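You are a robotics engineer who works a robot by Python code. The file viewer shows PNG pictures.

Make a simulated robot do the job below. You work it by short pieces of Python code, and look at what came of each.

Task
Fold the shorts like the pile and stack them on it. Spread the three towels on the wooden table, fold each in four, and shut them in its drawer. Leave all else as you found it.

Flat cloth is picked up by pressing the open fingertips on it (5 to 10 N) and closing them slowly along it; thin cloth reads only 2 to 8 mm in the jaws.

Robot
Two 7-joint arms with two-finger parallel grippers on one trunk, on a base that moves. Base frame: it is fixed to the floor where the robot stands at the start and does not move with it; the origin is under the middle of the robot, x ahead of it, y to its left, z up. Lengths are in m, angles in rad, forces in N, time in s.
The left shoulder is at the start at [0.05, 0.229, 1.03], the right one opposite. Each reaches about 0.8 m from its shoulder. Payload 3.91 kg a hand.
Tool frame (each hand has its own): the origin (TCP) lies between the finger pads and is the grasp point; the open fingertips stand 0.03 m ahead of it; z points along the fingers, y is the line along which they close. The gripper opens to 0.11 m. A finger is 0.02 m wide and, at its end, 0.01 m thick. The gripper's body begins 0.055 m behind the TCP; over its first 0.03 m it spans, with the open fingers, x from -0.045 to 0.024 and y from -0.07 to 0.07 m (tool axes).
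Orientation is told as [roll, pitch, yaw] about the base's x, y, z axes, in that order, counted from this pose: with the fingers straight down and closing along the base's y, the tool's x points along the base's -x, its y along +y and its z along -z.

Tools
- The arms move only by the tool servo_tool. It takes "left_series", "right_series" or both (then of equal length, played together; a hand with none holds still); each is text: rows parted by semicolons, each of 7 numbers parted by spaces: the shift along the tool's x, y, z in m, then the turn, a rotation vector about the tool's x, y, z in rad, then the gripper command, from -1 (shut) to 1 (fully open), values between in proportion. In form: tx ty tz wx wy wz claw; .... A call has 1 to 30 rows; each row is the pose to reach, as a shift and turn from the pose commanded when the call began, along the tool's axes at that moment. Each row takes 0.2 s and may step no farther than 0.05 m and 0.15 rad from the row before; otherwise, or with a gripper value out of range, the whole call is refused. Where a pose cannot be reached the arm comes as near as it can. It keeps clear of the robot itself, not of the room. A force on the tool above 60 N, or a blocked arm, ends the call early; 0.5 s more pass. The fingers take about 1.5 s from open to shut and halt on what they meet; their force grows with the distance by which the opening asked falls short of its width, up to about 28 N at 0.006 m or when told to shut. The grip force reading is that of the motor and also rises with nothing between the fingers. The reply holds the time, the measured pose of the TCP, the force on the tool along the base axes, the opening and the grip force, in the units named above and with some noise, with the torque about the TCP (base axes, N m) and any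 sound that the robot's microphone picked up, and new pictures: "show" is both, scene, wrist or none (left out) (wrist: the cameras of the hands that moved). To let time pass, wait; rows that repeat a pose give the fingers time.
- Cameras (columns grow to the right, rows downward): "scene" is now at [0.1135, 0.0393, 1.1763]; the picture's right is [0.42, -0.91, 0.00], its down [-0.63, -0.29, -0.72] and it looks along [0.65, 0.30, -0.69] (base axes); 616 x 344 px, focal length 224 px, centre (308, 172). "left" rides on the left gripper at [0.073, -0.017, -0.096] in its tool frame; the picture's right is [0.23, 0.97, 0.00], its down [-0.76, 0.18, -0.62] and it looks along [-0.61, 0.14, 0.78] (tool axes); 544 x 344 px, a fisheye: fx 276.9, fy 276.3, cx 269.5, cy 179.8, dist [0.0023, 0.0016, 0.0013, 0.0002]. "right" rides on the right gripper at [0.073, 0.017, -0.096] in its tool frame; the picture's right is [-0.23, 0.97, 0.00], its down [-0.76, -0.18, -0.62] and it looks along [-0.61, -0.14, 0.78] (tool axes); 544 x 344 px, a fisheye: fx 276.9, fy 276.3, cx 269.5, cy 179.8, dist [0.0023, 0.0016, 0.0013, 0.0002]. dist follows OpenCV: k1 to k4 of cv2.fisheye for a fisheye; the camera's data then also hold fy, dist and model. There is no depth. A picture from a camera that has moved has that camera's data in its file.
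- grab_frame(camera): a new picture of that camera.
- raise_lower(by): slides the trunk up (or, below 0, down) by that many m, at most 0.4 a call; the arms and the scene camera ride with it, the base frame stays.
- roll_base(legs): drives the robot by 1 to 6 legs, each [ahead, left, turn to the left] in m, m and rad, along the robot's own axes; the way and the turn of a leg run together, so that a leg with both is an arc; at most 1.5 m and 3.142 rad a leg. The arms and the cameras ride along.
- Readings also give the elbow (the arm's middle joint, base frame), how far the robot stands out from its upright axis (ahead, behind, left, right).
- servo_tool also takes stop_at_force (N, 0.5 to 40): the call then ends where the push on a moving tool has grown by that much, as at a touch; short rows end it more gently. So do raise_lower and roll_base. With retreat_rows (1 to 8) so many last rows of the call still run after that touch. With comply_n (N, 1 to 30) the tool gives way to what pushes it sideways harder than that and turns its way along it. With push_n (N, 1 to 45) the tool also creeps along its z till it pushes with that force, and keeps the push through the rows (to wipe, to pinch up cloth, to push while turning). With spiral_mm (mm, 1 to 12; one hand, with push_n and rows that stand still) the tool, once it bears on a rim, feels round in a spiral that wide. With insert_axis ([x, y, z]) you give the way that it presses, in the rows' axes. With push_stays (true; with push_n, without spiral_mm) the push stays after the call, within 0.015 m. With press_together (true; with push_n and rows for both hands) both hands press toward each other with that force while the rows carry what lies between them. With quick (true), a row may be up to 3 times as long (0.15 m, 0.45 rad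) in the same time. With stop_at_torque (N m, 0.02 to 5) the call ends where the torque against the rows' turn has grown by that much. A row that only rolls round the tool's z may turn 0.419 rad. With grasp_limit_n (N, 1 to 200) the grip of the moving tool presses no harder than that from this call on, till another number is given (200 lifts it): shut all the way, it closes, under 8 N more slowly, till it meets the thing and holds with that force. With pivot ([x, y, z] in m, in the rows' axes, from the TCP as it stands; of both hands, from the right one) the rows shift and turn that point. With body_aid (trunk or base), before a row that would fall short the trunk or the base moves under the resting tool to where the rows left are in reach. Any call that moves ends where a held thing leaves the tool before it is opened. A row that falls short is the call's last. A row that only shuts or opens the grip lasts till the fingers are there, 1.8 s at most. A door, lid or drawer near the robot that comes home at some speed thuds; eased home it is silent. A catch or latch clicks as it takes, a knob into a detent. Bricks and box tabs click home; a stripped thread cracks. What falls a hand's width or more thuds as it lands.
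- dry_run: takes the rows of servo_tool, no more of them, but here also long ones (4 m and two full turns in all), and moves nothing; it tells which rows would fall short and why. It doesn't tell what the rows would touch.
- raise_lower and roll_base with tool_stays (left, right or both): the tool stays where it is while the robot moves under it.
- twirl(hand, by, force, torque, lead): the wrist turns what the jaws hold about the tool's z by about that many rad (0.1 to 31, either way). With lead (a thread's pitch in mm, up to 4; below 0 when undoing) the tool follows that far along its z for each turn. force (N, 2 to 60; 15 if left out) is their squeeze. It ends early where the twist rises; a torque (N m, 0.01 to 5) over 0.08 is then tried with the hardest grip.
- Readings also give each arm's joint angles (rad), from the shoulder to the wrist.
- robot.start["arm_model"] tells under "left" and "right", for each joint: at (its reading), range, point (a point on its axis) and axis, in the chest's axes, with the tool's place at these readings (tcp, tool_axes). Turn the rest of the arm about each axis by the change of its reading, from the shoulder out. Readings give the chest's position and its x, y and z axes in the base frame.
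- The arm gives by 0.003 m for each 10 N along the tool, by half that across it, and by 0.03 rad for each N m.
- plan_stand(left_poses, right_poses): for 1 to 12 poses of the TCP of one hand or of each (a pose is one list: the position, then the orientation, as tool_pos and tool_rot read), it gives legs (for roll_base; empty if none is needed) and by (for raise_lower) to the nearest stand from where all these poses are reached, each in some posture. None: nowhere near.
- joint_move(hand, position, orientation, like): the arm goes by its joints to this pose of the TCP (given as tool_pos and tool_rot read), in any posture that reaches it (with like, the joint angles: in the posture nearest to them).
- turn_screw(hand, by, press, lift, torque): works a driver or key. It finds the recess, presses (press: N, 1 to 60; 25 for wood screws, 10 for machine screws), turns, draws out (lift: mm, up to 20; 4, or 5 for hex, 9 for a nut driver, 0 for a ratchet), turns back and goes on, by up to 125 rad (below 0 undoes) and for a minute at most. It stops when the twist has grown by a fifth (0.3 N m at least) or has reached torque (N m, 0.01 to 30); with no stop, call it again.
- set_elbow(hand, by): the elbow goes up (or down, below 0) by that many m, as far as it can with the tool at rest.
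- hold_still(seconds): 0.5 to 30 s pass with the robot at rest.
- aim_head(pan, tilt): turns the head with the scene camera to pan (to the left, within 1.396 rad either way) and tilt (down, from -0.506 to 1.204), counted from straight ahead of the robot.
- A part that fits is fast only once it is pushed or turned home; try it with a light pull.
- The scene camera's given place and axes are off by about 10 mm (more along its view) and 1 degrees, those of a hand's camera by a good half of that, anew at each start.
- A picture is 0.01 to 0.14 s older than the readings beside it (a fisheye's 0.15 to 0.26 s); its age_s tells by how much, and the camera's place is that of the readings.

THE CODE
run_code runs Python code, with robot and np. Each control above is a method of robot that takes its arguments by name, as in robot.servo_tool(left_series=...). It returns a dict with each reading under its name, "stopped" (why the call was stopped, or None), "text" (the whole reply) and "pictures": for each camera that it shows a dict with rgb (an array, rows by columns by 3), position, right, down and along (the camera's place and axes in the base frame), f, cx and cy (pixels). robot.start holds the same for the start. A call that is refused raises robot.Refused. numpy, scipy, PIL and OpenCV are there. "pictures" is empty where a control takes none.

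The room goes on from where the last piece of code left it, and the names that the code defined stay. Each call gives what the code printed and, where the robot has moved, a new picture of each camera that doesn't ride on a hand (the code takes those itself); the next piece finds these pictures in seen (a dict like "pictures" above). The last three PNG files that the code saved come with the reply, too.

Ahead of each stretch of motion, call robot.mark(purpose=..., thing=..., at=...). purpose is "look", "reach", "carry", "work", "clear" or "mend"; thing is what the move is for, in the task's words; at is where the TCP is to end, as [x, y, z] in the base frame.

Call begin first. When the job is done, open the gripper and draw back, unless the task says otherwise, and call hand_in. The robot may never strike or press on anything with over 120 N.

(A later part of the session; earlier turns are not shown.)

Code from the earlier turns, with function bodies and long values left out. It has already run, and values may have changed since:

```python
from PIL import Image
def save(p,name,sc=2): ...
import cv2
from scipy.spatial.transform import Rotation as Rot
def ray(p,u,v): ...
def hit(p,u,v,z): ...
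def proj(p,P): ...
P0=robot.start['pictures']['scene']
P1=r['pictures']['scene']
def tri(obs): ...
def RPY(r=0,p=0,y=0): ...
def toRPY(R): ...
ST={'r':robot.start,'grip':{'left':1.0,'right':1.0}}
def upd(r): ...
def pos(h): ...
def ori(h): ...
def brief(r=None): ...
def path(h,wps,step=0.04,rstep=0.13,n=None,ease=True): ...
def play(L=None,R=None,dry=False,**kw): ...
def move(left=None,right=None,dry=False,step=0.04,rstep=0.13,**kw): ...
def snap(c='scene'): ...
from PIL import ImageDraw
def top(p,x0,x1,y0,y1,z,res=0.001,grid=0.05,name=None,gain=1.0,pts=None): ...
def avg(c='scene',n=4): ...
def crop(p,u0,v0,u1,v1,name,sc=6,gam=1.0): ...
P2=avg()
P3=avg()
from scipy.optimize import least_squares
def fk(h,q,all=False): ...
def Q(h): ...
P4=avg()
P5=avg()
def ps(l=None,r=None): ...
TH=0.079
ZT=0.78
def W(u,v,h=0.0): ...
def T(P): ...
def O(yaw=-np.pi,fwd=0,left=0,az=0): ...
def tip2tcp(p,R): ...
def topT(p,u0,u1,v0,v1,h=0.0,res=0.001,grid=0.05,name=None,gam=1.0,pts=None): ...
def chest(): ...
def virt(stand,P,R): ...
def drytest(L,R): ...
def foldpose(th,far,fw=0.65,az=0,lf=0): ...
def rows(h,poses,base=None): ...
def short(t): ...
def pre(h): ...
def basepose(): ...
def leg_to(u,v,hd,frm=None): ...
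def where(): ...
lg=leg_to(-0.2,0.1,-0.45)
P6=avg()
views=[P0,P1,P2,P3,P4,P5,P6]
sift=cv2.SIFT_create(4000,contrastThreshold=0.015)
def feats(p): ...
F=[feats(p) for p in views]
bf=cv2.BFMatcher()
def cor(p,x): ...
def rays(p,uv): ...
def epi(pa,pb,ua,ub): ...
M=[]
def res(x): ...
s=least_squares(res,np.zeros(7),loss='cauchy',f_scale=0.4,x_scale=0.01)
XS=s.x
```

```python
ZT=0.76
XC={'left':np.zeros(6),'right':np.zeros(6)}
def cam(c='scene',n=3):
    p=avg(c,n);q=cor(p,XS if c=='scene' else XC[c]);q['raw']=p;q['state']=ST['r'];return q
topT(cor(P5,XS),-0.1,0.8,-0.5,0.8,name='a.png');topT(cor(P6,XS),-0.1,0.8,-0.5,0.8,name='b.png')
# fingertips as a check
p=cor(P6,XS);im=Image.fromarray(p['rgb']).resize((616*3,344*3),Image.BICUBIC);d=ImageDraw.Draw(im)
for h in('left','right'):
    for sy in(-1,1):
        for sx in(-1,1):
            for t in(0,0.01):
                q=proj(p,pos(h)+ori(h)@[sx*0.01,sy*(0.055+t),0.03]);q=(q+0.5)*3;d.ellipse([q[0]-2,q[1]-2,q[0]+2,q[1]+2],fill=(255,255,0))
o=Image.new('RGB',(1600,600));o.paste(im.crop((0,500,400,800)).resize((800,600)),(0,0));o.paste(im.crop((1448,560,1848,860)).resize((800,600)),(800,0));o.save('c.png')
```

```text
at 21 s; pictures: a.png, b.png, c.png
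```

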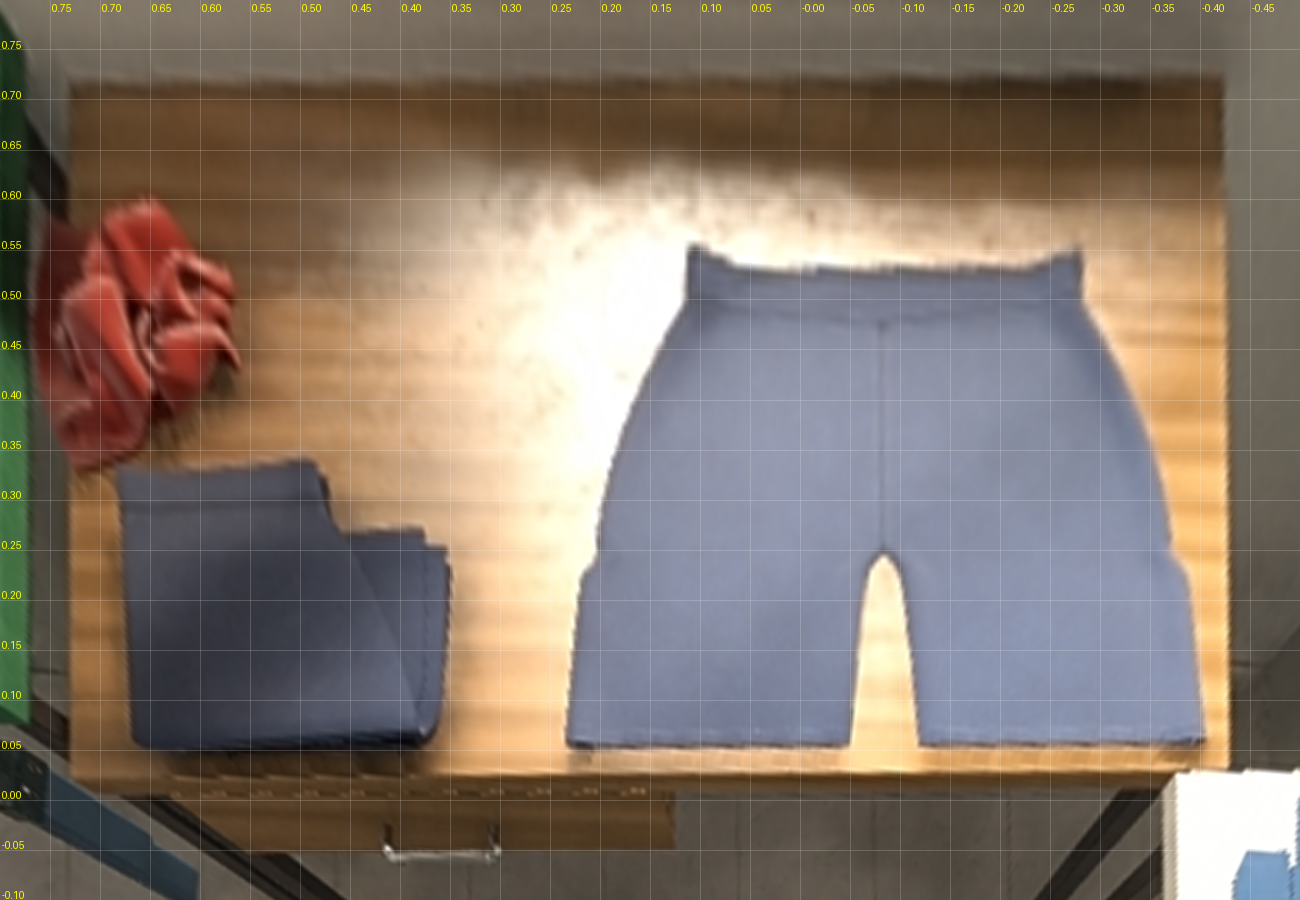

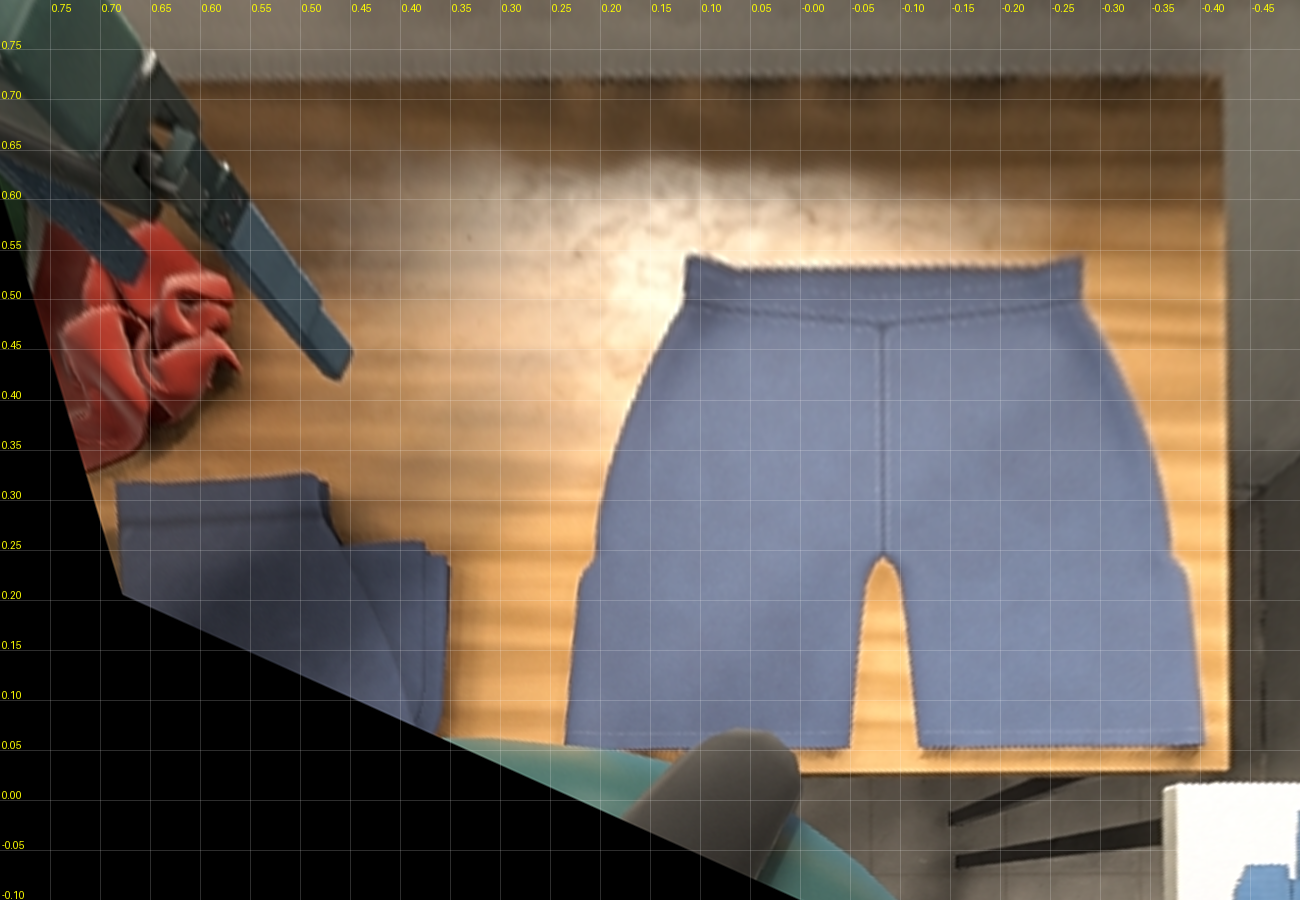

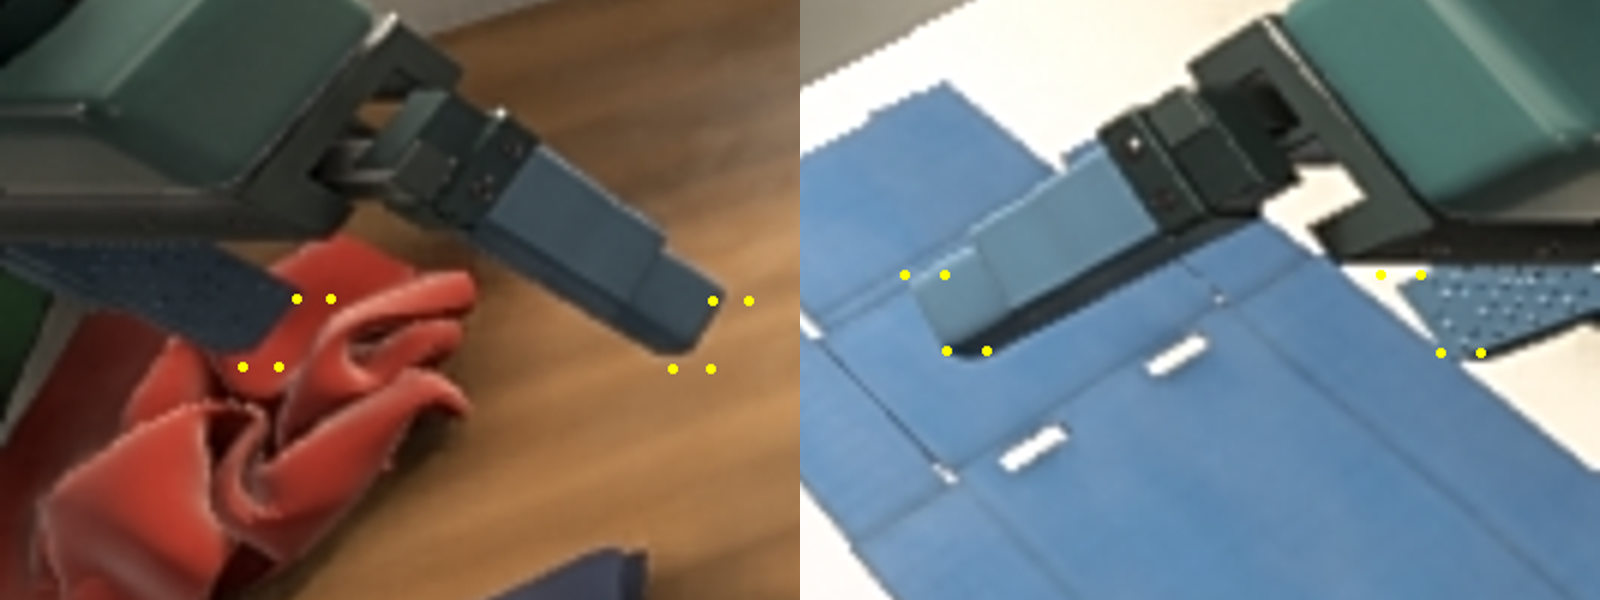

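```python
VC=-0.083
def stand_now(z=None):
    x,y,t=basepose();q=T([x,y,ZT]);return (q[0],q[1],t-TH,z or ST['r']['chest position'][2])
def fp(th,far,uf=0.5,rf=0.16,fw=0.8,az0=0,az1=-0.4,lf1=0):
    k=th/np.pi
    if far: R=O(-np.pi,fw,0,az0+(az1-az0)*k);return tip2tcp(W(uf,VC+rf*np.cos(th),0.005+0.85*rf*np.sin(th)),R),R
    R=O(-np.pi,0,lf1*k,0);return tip2tcp(W(0.10,VC+0.27*np.cos(th),0.005+0.23*np.sin(th)),R),R
def pre(h):
    c,Rc=chest()
    return [(pos(h)+Rc@[0.08,0,0],Rc@RPY(0,0,-1.3),0),(pos(h)+Rc@[0.15,0,0],Rc@RPY(0,0,-2.4),0)]
for z in(1.0,1.05):
 for uf,rf in((0.51,0.155),(0.47,0.175)):
  for fw in(0.8,1.0):
   for az0,az1 in((0,-0.3),(-0.2,-0.45),(-0.1,-0.6)):
    S=stand_now(z)
    L=pre('left')+[(*virt(S,*fp(t,1,uf,rf,fw,az0,az1)),0) for t in np.linspace(0,np.pi,9)]
    R=pre('right')+[(*virt(S,*fp(t,0,lf1=0.5)),0) for t in np.linspace(0,np.pi,9)]
    print(z,uf,fw,az0,az1,short(drytest(L,R)))
```

```text
1.0 0.51 0.8 0 -0.3 left hand would fall short: row 10, 11 (row 10: joint 4 at its end (1 is at the shoulder); short by 0.054 m and 0.035 rad; no clear posture reaches th || right hand would fall short: row 3 (row 3: joint 2 at its end (1 is at the shoulder); short by 0.009 m and 0.0 rad; another posture of the arm reaches
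1.0 0.51 0.8 -0.2 -0.45 left hand would fall short: row 10, 11 (row 10: the arm is stretched; short by 0.025 m and 0.017 rad; no clear posture reaches the last pose from here || right hand would fall short: row 3 (row 3: joint 2 at its end (1 is at the shoulder); short by 0.009 m and 0.0 rad; another posture of the arm reaches
1.0 0.51 0.8 -0.1 -0.6 left hand would fall short: row 10, 11 (row 10: the arm is stretched; short by 0.013 m and 0.017 rad; no clear posture reaches the last pose from here || right hand would fall short: row 3 (row 3: joint 2 at its end (1 is at the shoulder); short by 0.009 m and 0.0 rad; another posture of the arm reaches
1.0 0.51 1.0 0 -0.3 left hand would fall short: row 10, 11 (row 10: joint 2, 4 at its end (1 is at the shoulder); short by 0.006 m and 0.0 rad; no clear posture reaches t || right hand would fall short: row 3 (row 3: joint 2 at its end (1 is at the shoulder); short by 0.009 m and 0.0 rad; another posture of the arm reaches
1.0 0.51 1.0 -0.2 -0.45 left hand would fall short: row 11 (row 11: joint 4 at its end (1 is at the shoulder); short by 0.009 m and 0.0 rad; the last pose is in reach with th || right hand would fall short: row 3 (row 3: joint 2 at its end (1 is at the shoulder); short by 0.009 m and 0.0 rad; another posture of the arm reaches
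1.0 0.51 1.0 -0.1 -0.6 right hand would fall short: row 3 (row 3: joint 2 at its end (1 is at the shoulder); short by 0.009 m and 0.0 rad; another posture of the arm reaches
1.0 0.47 0.8 0 -0.3 left hand would fall short: row 10, 11 (row 10: joint 2 at its end (1 is at the shoulder); short by 0.021 m and 0.017 rad; no clear posture reaches th || right hand would fall short: row 3 (row 3: joint 2 at its end (1 is at the shoulder); short by 0.009 m and 0.0 rad; another posture of the arm reaches
1.0 0.47 0.8 -0.2 -0.45 left hand would fall short: row 11 (row 11: joint 2, 4 at its end (1 is at the shoulder); short by 0.046 m and 0.035 rad; no clear posture reaches the || right hand would fall short: row 3 (row 3: joint 2 at its end (1 is at the shoulder); short by 0.009 m and 0.0 rad; another posture of the arm reaches
1.0 0.47 0.8 -0.1 -0.6 left hand would fall short: row 11 (row 11: the arm is stretched; short by 0.009 m and 0.017 rad; the last pose is in reach with the trunk moved by -0 || right hand would fall short: row 3 (row 3: joint 2 at its end (1 is at the shoulder); short by 0.009 m and 0.0 rad; another posture of the arm reaches
1.0 0.47 1.0 0 -0.3 left hand would fall short: row 11 (row 11: joint 2 at its end (1 is at the shoulder); short by 0.021 m and 0.017 rad; the last pose is in reach with  || right hand would fall short: row 3 (row 3: joint 2 at its end (1 is at the shoulder); short by 0.009 m and 0.0 rad; another posture of the arm reaches
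1.0 0.47 1.0 -0.2 -0.45 right hand would fall short: row 3 (row 3: joint 2 at its end (1 is at the shoulder); short by 0.009 m and 0.0 rad; another posture of the arm reaches
1.0 0.47 1.0 -0.1 -0.6 right hand would fall short: row 3 (row 3: joint 2 at its end (1 is at the shoulder); short by 0.009 m and 0.0 rad; another posture of the arm reaches
1.05 0.51 0.8 0 -0.3 left hand would fall short: row 9, 10, 11 (row 9: the arm is stretched; short by 0.003 m and 0.0 rad; no clear posture reaches the last pose from here || right hand would fall short: row 3 (row 3: joint 2 at its end (1 is at the shoulder); short by 0.006 m and 0.0 rad; another posture of the arm reaches
1.05 0.51 0.8 -0.2 -0.45 left hand would fall short: row 10, 11 (row 10: the arm is stretched; short by 0.033 m and 0.017 rad; no clear posture reaches the last pose from here || right hand would fall short: row 3 (row 3: joint 2 at its end (1 is at the shoulder); short by 0.006 m and 0.0 rad; another posture of the arm reaches
1.05 0.51 0.8 -0.1 -0.6 left hand would fall short: row 10, 11 (row 10: the arm is stretched; short by 0.021 m and 0.017 rad; no clear posture reaches the last pose from here || right hand would fall short: row 3 (row 3: joint 2 at its end (1 is at the shoulder); short by 0.006 m and 0.0 rad; another posture of the arm reaches
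1.05 0.51 1.0 0 -0.3 left hand would fall short: row 10, 11 (row 10: joint 2, 4 at its end (1 is at the shoulder); short by 0.019 m and 0.017 rad; no clear posture reaches || right hand would fall short: row 3 (row 3: joint 2 at its end (1 is at the shoulder); short by 0.006 m and 0.0 rad; another posture of the arm reaches
1.05 0.51 1.0 -0.2 -0.45 left hand would fall short: row 11 (row 11: the arm is stretched; short by 0.04 m and 0.017 rad; the last pose is in reach with the trunk moved by -0. || right hand would fall short: row 3 (row 3: joint 2 at its end (1 is at the shoulder); short by 0.006 m and 0.0 rad; another posture of the arm reaches
1.05 0.51 1.0 -0.1 -0.6 left hand would fall short: row 11 (row 11: joint 4 at its end (1 is at the shoulder); short by 0.017 m and 0.017 rad; the last pose is in reach with  || right hand would fall short: row 3 (row 3: joint 2 at its end (1 is at the shoulder); short by 0.006 m and 0.0 rad; another posture of the arm reaches
1.05 0.47 0.8 0 -0.3 left hand would fall short: row 10, 11 (row 10: joint 2 at its end (1 is at the shoulder); short by 0.029 m and 0.017 rad; no clear posture reaches th || right hand would fall short: row 3 (row 3: joint 2 at its end (1 is at the shoulder); short by 0.006 m and 0.0 rad; another posture of the arm reaches
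1.05 0.47 0.8 -0.2 -0.45 left hand would fall short: row 10, 11 (row 10: joint 2, 4 at its end (1 is at the shoulder); short by 0.004 m and 0.0 rad; no clear posture reaches t || right hand would fall short: row 3 (row 3: joint 2 at its end (1 is at the shoulder); short by 0.006 m and 0.0 rad; another posture of the arm reaches
1.05 0.47 0.8 -0.1 -0.6 left hand would fall short: row 11 (row 11: the arm is stretched; short by 0.037 m and 0.052 rad; the last pose is in reach with the trunk moved by -0 || right hand would fall short: row 3 (row 3: joint 2 at its end (1 is at the shoulder); short by 0.006 m and 0.0 rad; another posture of the arm reaches
1.05 0.47 1.0 0 -0.3 left hand would fall short: row 11 (row 11: joint 2 at its end (1 is at the shoulder); short by 0.053 m and 0.035 rad; the last pose is in reach with  || right hand would fall short: row 3 (row 3: joint 2 at its end (1 is at the shoulder); short by 0.006 m and 0.0 rad; another posture of the arm reaches
1.05 0.47 1.0 -0.2 -0.45 left hand would fall short: row 11 (row 11: the arm is stretched; short by 0.009 m and 0.0 rad; the last pose is in reach with the trunk moved by -0.0 || right hand would fall short: row 3 (row 3: joint 2 at its end (1 is at the shoulder); short by 0.006 m and 0.0 rad; another posture of the arm reaches
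1.05 0.47 1.0 -0.1 -0.6 right hand would fall short: row 3 (row 3: joint 2 at its end (1 is at the shoulder); short by 0.006 m and 0.0 rad; another posture of the arm reaches
at 21 s; pictures: scene
```

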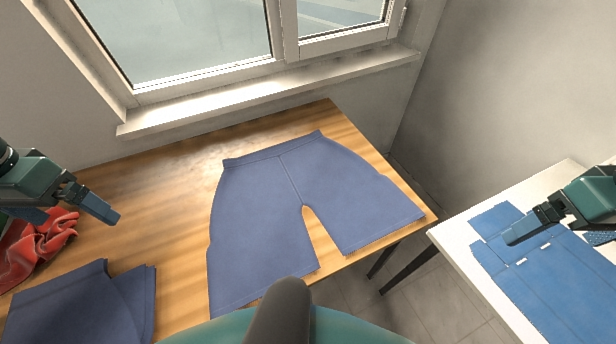

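```python
def G(w): return 2*w/0.11-1
c,Rc=chest()
RL=O(-np.pi,0.8,0,-0.1);RR_=O(-np.pi,0,0,0)
pl=tip2tcp(W(0.47,0.10,0.34),RL);pr=tip2tcp(W(0.10,0.14,0.33),RR_)
wl=[(pos('left')+Rc@[0.12,-0.02,0.02],Rc@RPY(0,0,-1.3),0.6),(pl,RL,G(0.045))]
wr=[(pos('right')+Rc@[0.07,0.2,0.02],Rc@RPY(0,0,-1.3),0.6),(pr,RR_,G(0.045))]
t=move(wl,wr,dry=True)
if 'every row' in t:
    robot.mark(purpose='reach',thing='the shorts',at=pr.tolist())
    r=move(wl,wr);brief();print(Q('left'),Q('right'))
    A=cam('left');B=cam('right');save(A,'a.png');save(B,'b.png')
```

```text
dry: every row is in reach
t 26.5 stopped None base [0.3489, 0.0809, -0.352] chestz 1.2491
  left [1.0085, 0.1373, 1.1207] [-0.007, 0.799, 3.115] F [-2.2, -1.6, -1.8] w 0.0449 gf 0.0 elb [0.756, 0.4128, 1.2042]
  right [0.6577, 0.1474, 1.1201] [0.002, -0.002, -3.065] F [-1.2, 1.4, -0.3] w 0.0449 gf 0.0 elb [0.627, -0.1509, 1.2919]
  >> ["left joints allow a turn about the tool's z of: [1.222, -5.236]", "right joints allow a turn about the tool's z of: [1.571, -4.363]", 'stops so far: 1']
[ 1.333  0.859 -1.244  1.772  0.702 -1.447 -1.95 ] [ 1.712 -0.29  -1.475  1.592 -1.435  1.627  1.456]
at 27 s; pictures: scene, a.png, b.png
```

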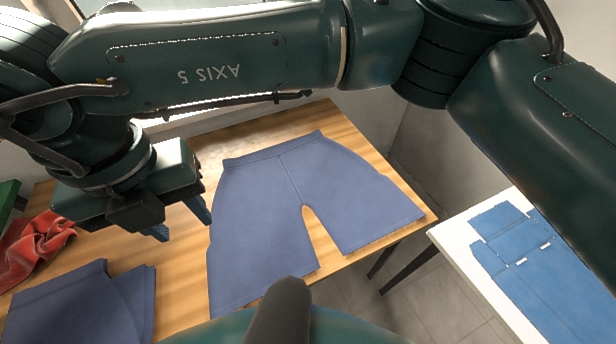

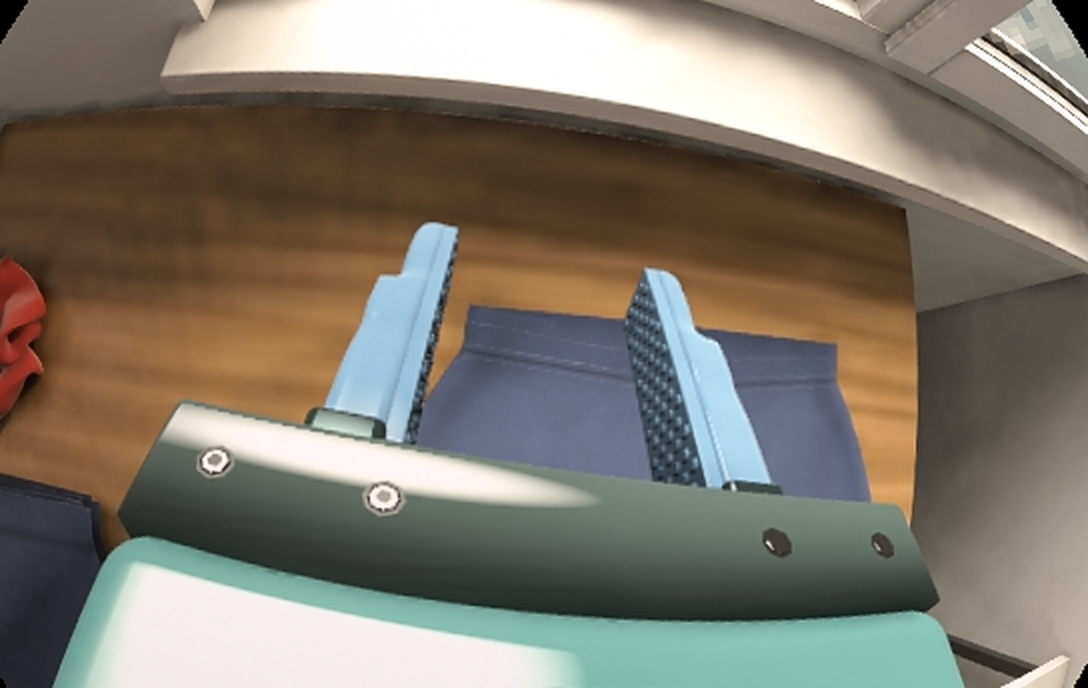

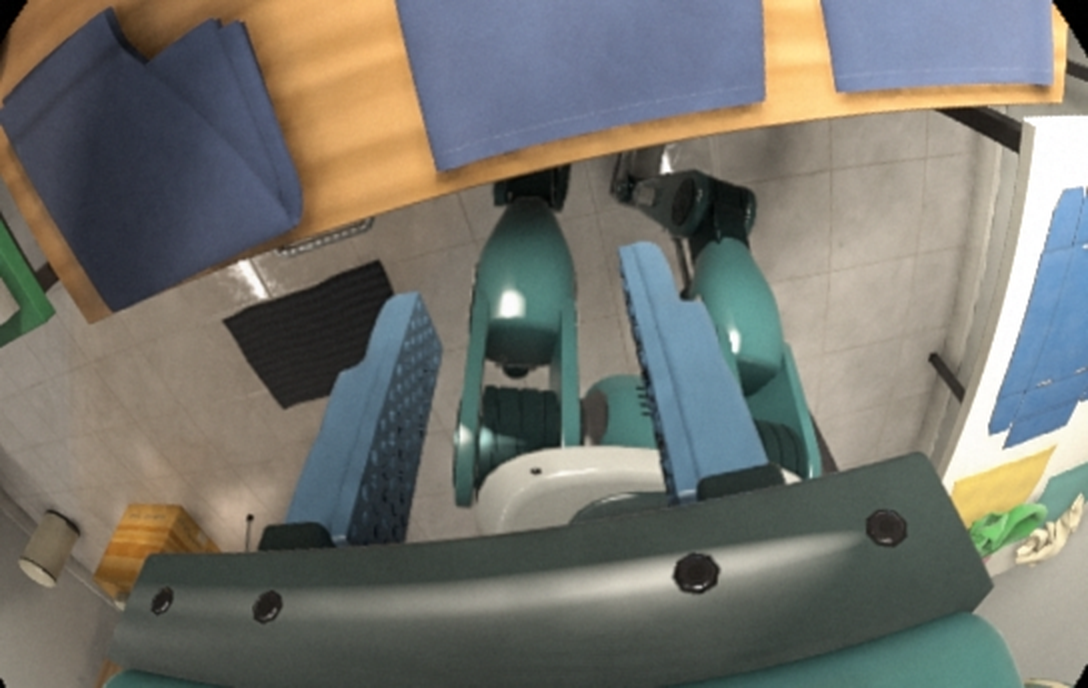

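```python
print(hit(B,1005/2,525/2,0.82),hit(B,1050/2,535/2,0.82),hit(B,1000/2,480/2,0.8),hit(B,1070/2,480/2,0.8))
robot.mark(purpose='look',thing='the towels',at=pos('right').tolist())
r=upd(robot.aim_head(pan=-1.39,tilt=0.5));P7=cam();save(P7,'a.png',3)
crop(B,440,170,544,310,'b.png',7)
topT(A,0.3,0.8,-0.5,0.4,name='c.png')
```

```text
[-0.117 -0.635  0.82 ] [-0.254 -0.873  0.82 ] [ 0.024 -0.55   0.8  ] [-0.062 -0.814  0.8  ]
at 28 s; pictures: scene, a.png, b.png, c.png
```

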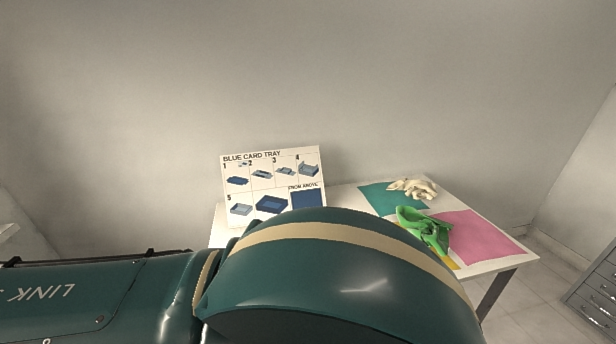

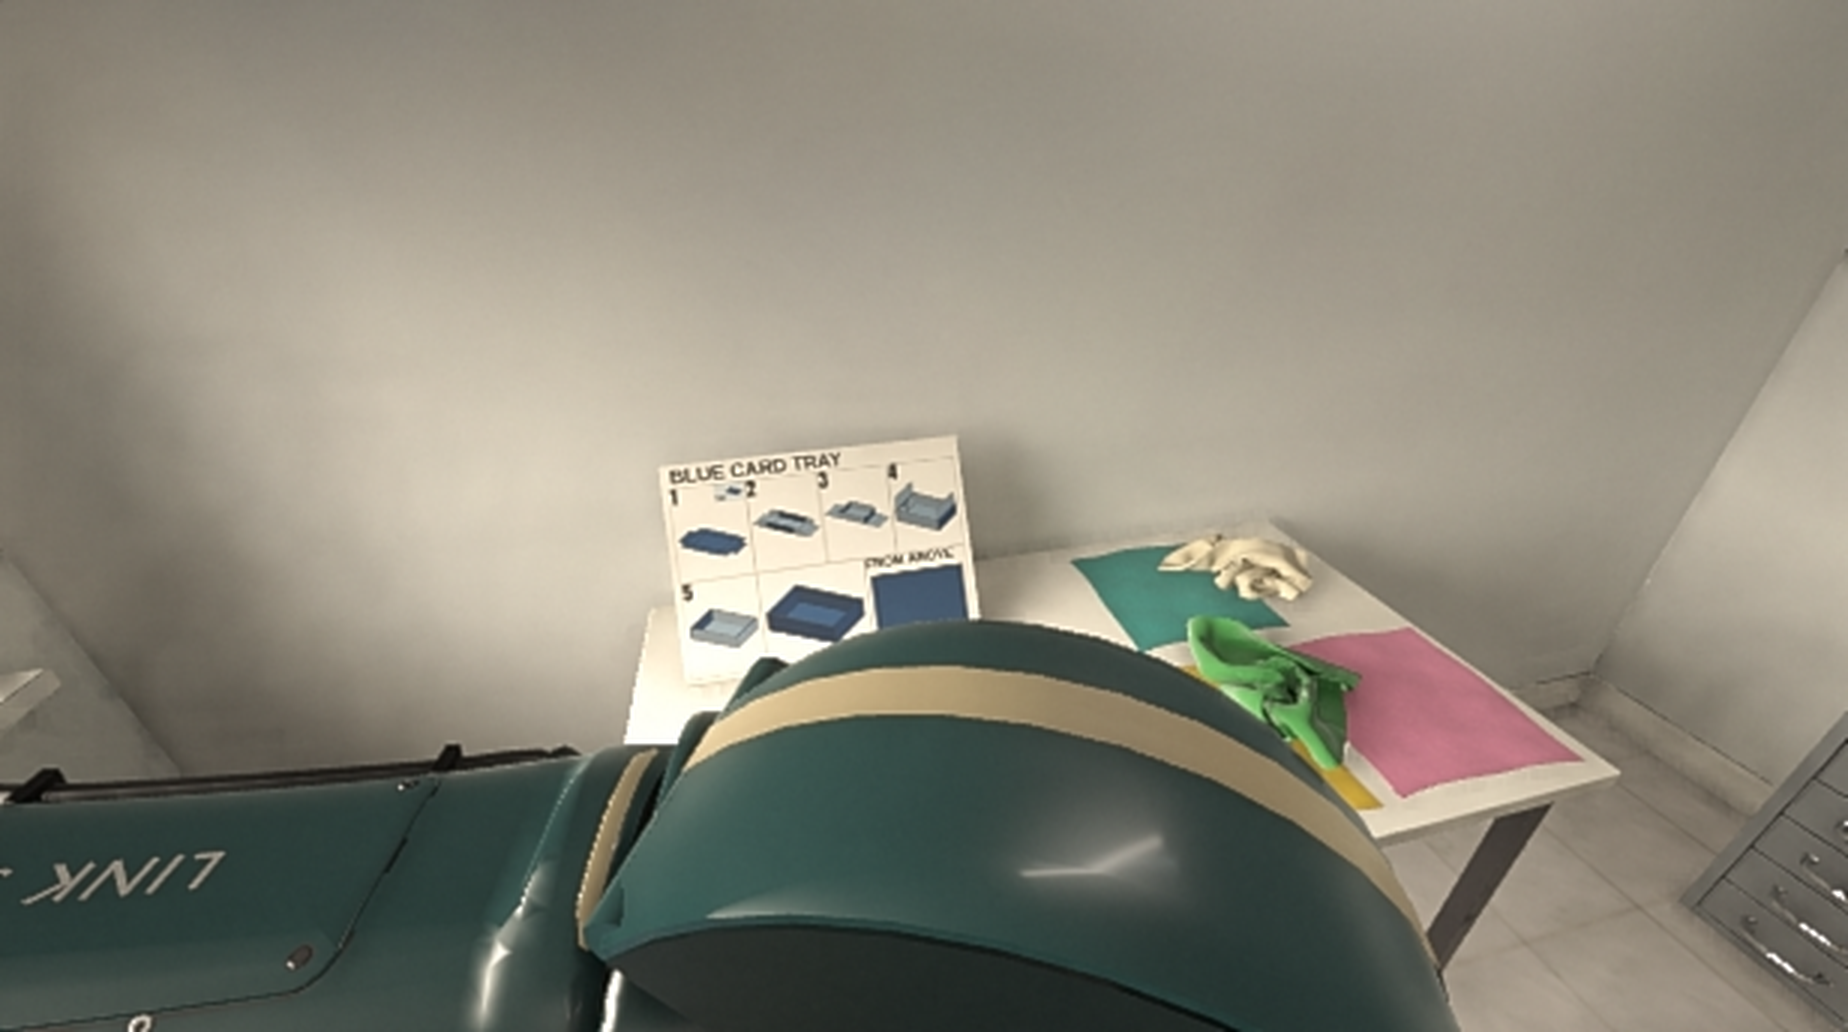

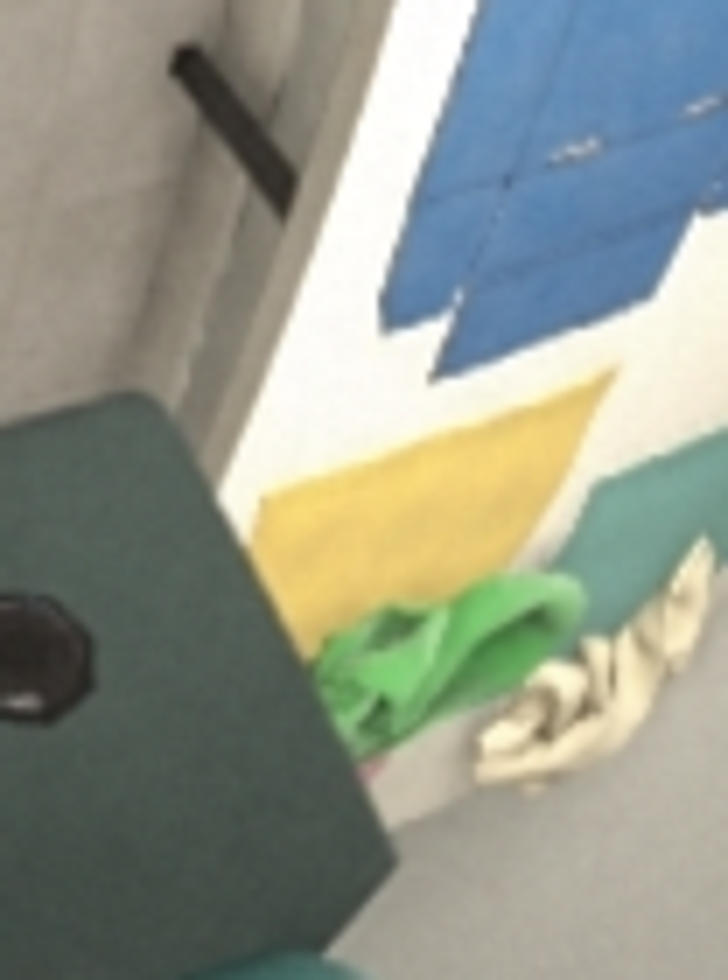

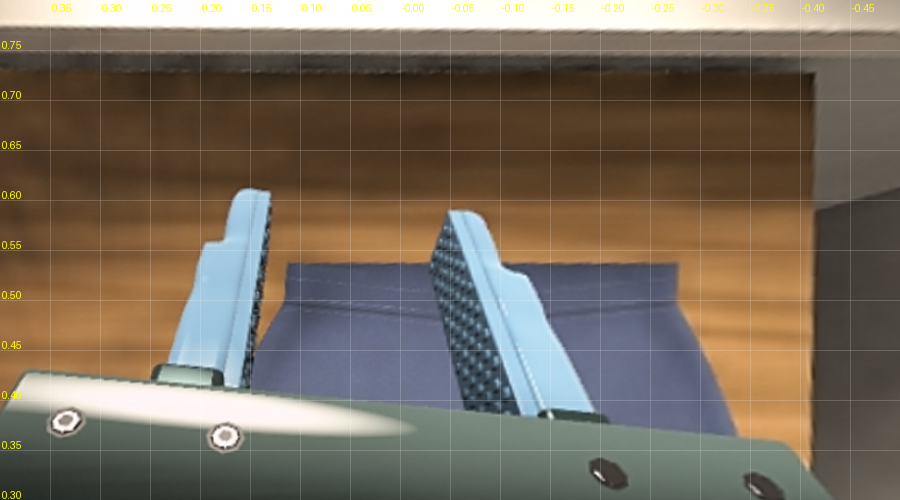

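```python
c,Rc=chest()
def symtri(pa,pb):
    def f(x):
        return np.r_[proj(B,c*[1,1,0]+Rc@[x[0],x[1],x[2]])-np.array(pa)/2,proj(B,c*[1,1,0]+Rc@[x[0],-x[1],x[2]])-np.array(pb)/2]
    s=least_squares(f,[0.1,0.1,0.6]);return s.x,s.fun
print('hip',symtri((520,422),(770,450)));print('thigh top',symtri((520,362),(752,392)));print('knee',symtri((532,200),(712,238)));print('hip outer',symtri((458,440),(815,455)))
crop(B,200,60,430,280,'a.png',5,0.6)
def rel(x,y,z,rpy=(0,0,0)):
    c,Rc=chest();p=c*[1,1,0]+Rc@[x,y,z];return [*p,*toRPY(Rc@RPY(*rpy))]
for z in(0.75,0.7,0.65,0.6,0.55,0.5,0.45):
    print(z,ps([rel(0.55,0.23,z)],[rel(0.55,-0.23,z)]))
r=upd(robot.aim_head(pan=0.15,tilt=0.8))
```

```text
hip (array([-0.006,  0.128,  0.867]), array([ 0.152, -1.03 , -0.133,  1.181]))
thigh top (array([-0.002,  0.13 ,  0.785]), array([ 0.268, -1.665, -0.298,  1.862]))
knee (array([0.058, 0.132, 0.514]), array([ 0.068, -0.36 , -0.096,  0.38 ]))
hip outer (array([-0.009,  0.18 ,  0.885]), array([ 0.991, -6.437, -0.714,  7.81 ]))
0.75 legs: [[0.075, -0.075, 0.0]] by: -0.2
0.7 legs: [[0.075, -0.075, 0.0]] by: -0.2
0.65 legs: [[0.075, -0.075, 0.0]] by: -0.2
0.6 legs: [[0.075, -0.075, 0.0]] by: -0.3
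0.55 legs: [[0.075, -0.075, 0.0]] by: -0.3
0.5 legs: [[0.075, -0.075, 0.0]] by: -0.4
0.45 legs: [[0.075, -0.075, 0.0]] by: -0.4
at 30 s; pictures: scene, a.png
```

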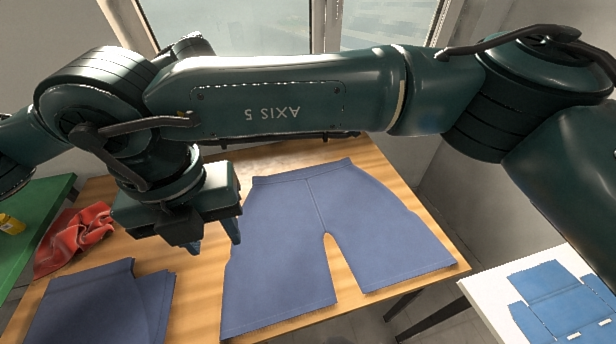

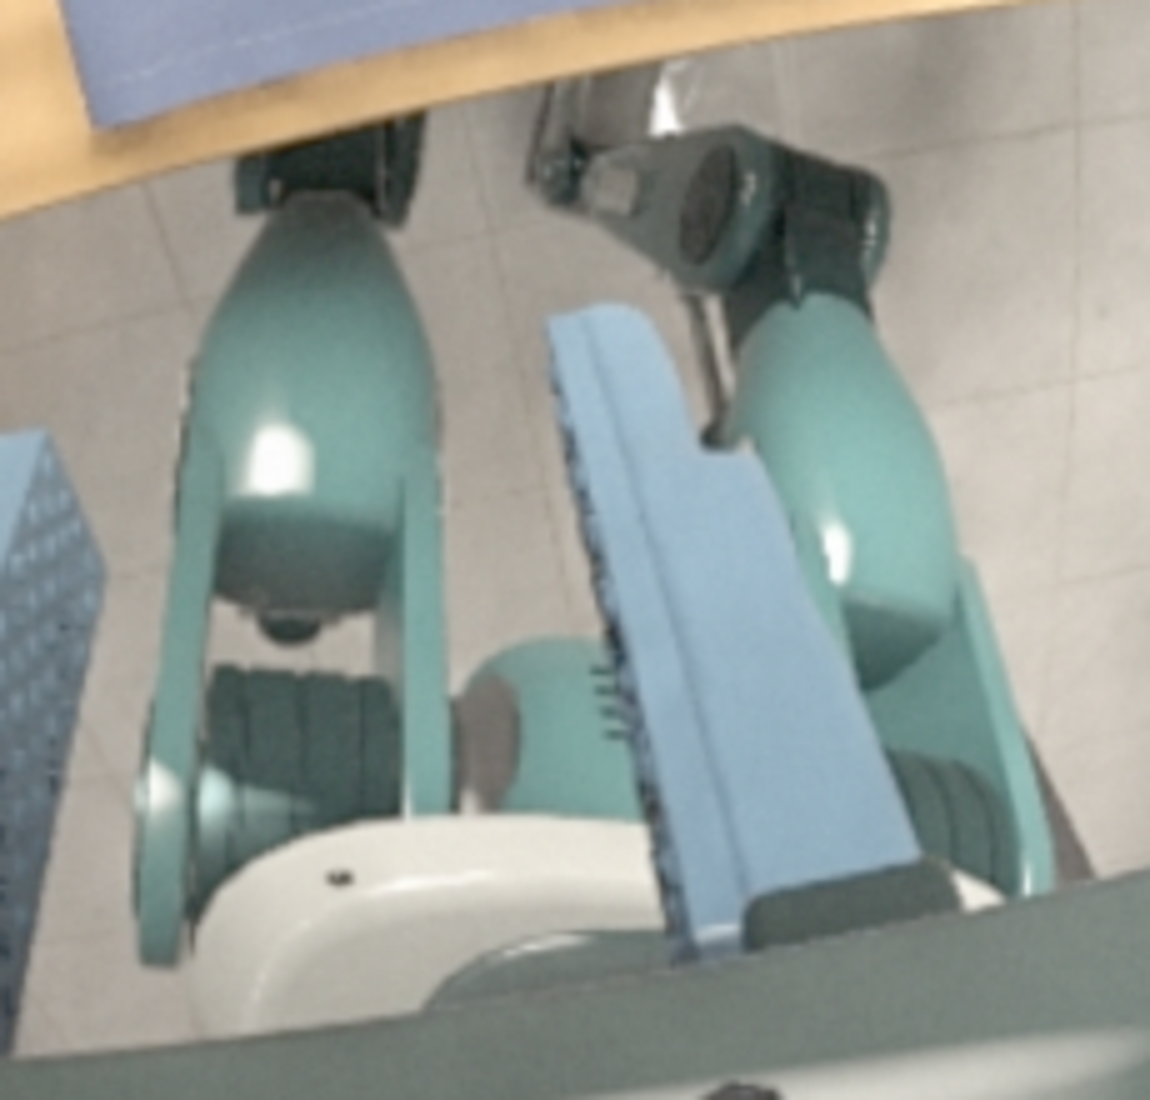

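```python
def fp(th,far,fw=0.8,az0=0,az1=-0.2,lf1=0.5,lfF=0):
    k=th/np.pi
    if far: R=O(-np.pi,fw,lfF*k,az0+(az1-az0)*k);return tip2tcp(W(0.51,VC+0.165*np.cos(th),0.005+0.14*np.sin(th)),R),R
    R=O(-np.pi,0,lf1*k,0);return tip2tcp(W(0.085,VC+0.285*np.cos(th),0.005+0.24*np.sin(th)),R),R
for z in(1.0,1.04):
 for fw in(0.7,0.85):
  for S1,S2 in(((-0.209,0.099,-0.2,z),(-0.19,0.0,-0.43,z)),((-0.209,0.099,-0.28,z),(-0.19,-0.01,-0.43,z))):
    for az0,az1 in((0,-0.15),(-0.1,-0.35)):
      seq=[(S1,t) for t in np.linspace(0,np.pi/2,4)]+[(S2,t) for t in np.linspace(np.pi/2,np.pi,5)]
      L=[(*virt(S,*fp(t,1,fw,az0,az1)),0) for S,t in seq];R=[(*virt(S,*fp(t,0)),0) for S,t in seq]
      print(z,fw,S1[2],az0,az1,short(drytest(L,R)))
```

```text
1.0 0.7 -0.2 0 -0.15 left hand would fall short: row 4 (row 4: joint 2 at its end (1 is at the shoulder); short by 0.016 m and 0.0 rad; no clear posture reaches the last p
1.0 0.7 -0.2 -0.1 -0.35 every row is in reach
1.0 0.7 -0.28 0 -0.15 every row is in reach
1.0 0.7 -0.28 -0.1 -0.35 every row is in reach
1.0 0.85 -0.2 0 -0.15 every row is in reach
1.0 0.85 -0.2 -0.1 -0.35 every row is in reach
1.0 0.85 -0.28 0 -0.15 every row is in reach
1.0 0.85 -0.28 -0.1 -0.35 every row is in reach
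1.04 0.7 -0.2 0 -0.15 left hand would fall short: row 4 (row 4: joint 2 at its end (1 is at the shoulder); short by 0.01 m and 0.0 rad; no clear posture reaches the last po
1.04 0.7 -0.2 -0.1 -0.35 every row is in reach
1.04 0.7 -0.28 0 -0.15 every row is in reach
1.04 0.7 -0.28 -0.1 -0.35 every row is in reach
1.04 0.85 -0.2 0 -0.15 every row is in reach
1.04 0.85 -0.2 -0.1 -0.35 every row is in reach
1.04 0.85 -0.28 0 -0.15 every row is in reach
1.04 0.85 -0.28 -0.1 -0.35 every row is in reach
at 30 s; pictures: scene
```

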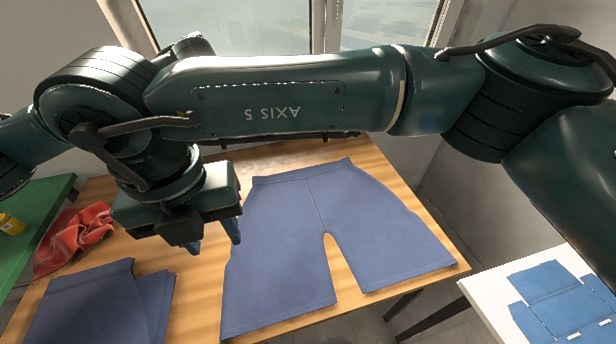

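```python
def tip(h): return T(pos(h)+0.03*ori(h)[:,2])
def tips(): print('tips L',tip('left'),'R',tip('right'))
RL=O(-np.pi,0.75,0,-0.03);RR_=O(-np.pi,0,0,0)
robot.mark(purpose='reach',thing='the shorts',at=W(0.085,0.205,0.035).tolist())
r=upd(robot.roll_base(legs=[[0,0,0.187]],tool_stays='left'));print(r['stopped']);where()
r=upd(robot.raise_lower(by=-0.21));print(r['stopped']);where();tips()
wl=[(tip2tcp(W(0.512,0.114-0.026,0.035),RL),RL)];wr=[(tip2tcp(W(0.085,0.232-0.026,0.035),RR_),RR_)]
t=move(wl,wr,dry=True)
if 'every row' in t:
    r=move(wl,wr);brief();tips()
    A=cam('left');B=cam('right');save(A,'a.png');save(B,'b.png')
```

```text
None
stand u,v,hd,z -0.209 0.099 -0.252 1.2491 odo [0.3525, 0.0827, -0.169]
None
stand u,v,hd,z -0.209 0.099 -0.252 1.0378 odo [0.3525, 0.0827, -0.169]
tips L [0.47  0.099 0.13 ] R [0.087 0.197 0.121]
dry: every row is in reach
t 37.1 stopped None base [0.3525, 0.0827, -0.169] chestz 1.0378
  left [1.0525, 0.1269, 0.8158] [-0.004, 0.752, -3.098] F [-2.2, -2.2, -1.8] w 0.0449 gf 0.1 elb [0.7361, 0.3558, 0.9571]
  right [0.6372, 0.2117, 0.8243] [0.0, -0.003, -3.058] F [-1.5, 1.4, -0.5] w 0.0449 gf 0.1 elb [0.6659, -0.086, 1.042]
  >> ["left joints allow a turn about the tool's z of: [1.222, -2.269]", "right joints allow a turn about the tool's z of: [1.396, -4.538]", 'stops so far: 1']
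tips L [0.512 0.088 0.034] R [0.085 0.206 0.034]
at 37 s; pictures: scene, a.png, b.png
```

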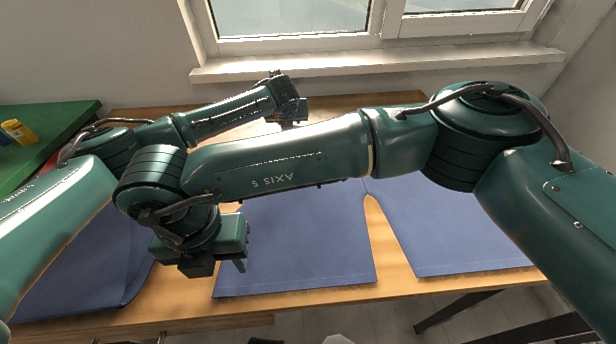

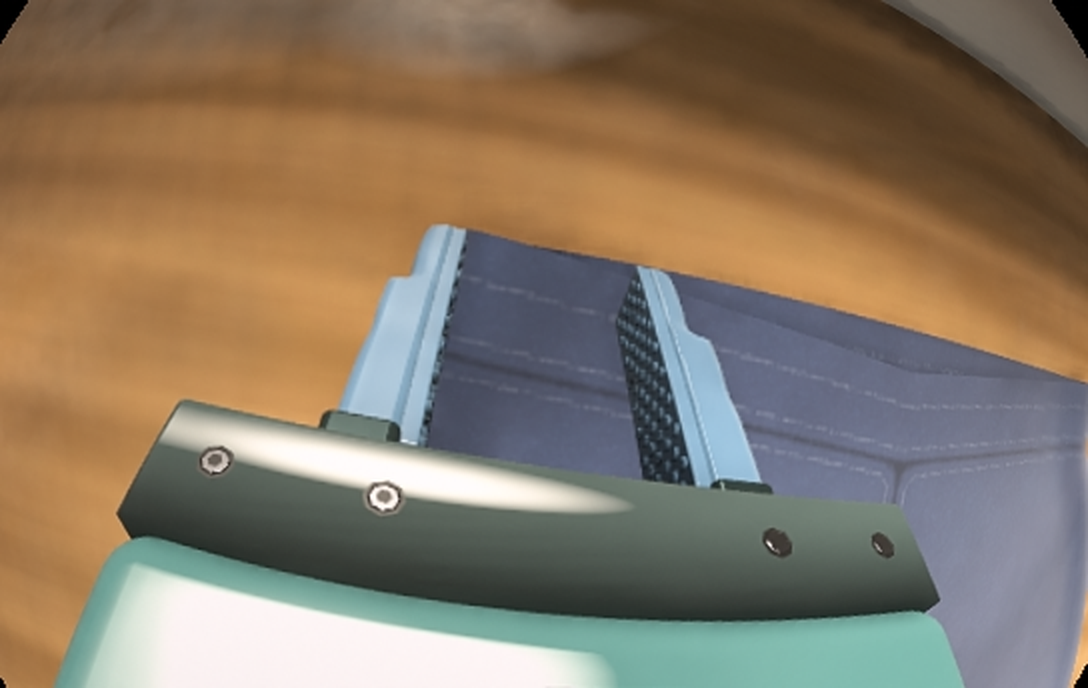

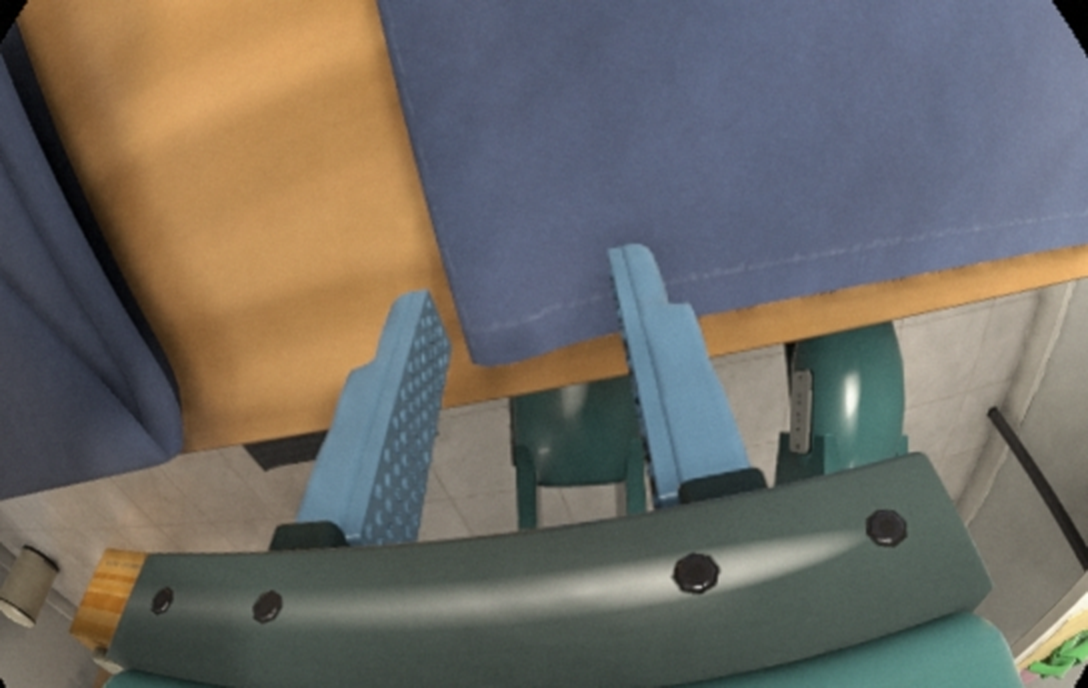

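```python
def overlay(p,pts,name,sc=2,box=None):
    im=Image.fromarray(p['rgb']).resize((p['rgb'].shape[1]*sc,p['rgb'].shape[0]*sc),Image.BICUBIC);d=ImageDraw.Draw(im)
    for P,col in pts:
        q=(proj(p,P)+0.5)*sc
        if np.isfinite(q).all(): d.ellipse([q[0]-2.5,q[1]-2.5,q[0]+2.5,q[1]+2.5],fill=col)
    if box: im=im.crop([b*sc for b in box])
    im.save(name)
def fingerpts(h,land=None):
    w=ST['r'][h+'_grip_width']/2;o=[]
    for sy in(-1,1):
        for sx in(-1,1):
            for t in(0,0.01):
                P=pos(h)+ori(h)@[sx*0.01,sy*(w+t),0.03];o.append((P,(255,255,0)))
                if land is not None: o.append((np.array([P[0],P[1],ZT+land]),(255,0,0)))
    return o
overlay(A,fingerpts('left',0.003),'a.png',4,(160,70,420,250));overlay(B,fingerpts('right',0.003),'b.png',4,(150,70,410,250))
print(T(hit(B,470/2,360/2,ZT+0.004)),T(hit(B,400/2,100/2,ZT+0.004)),T(hit(B,800/2,372/2,ZT)),T(hit(A,897/2,468/2,ZT+0.004)))
```

```text
[0.041 0.241 0.004] [0.136 0.234 0.004] [0.003 0.114 0.   ] [ 0.473 -0.074  0.004]
at 37 s; pictures: a.png, b.png
```

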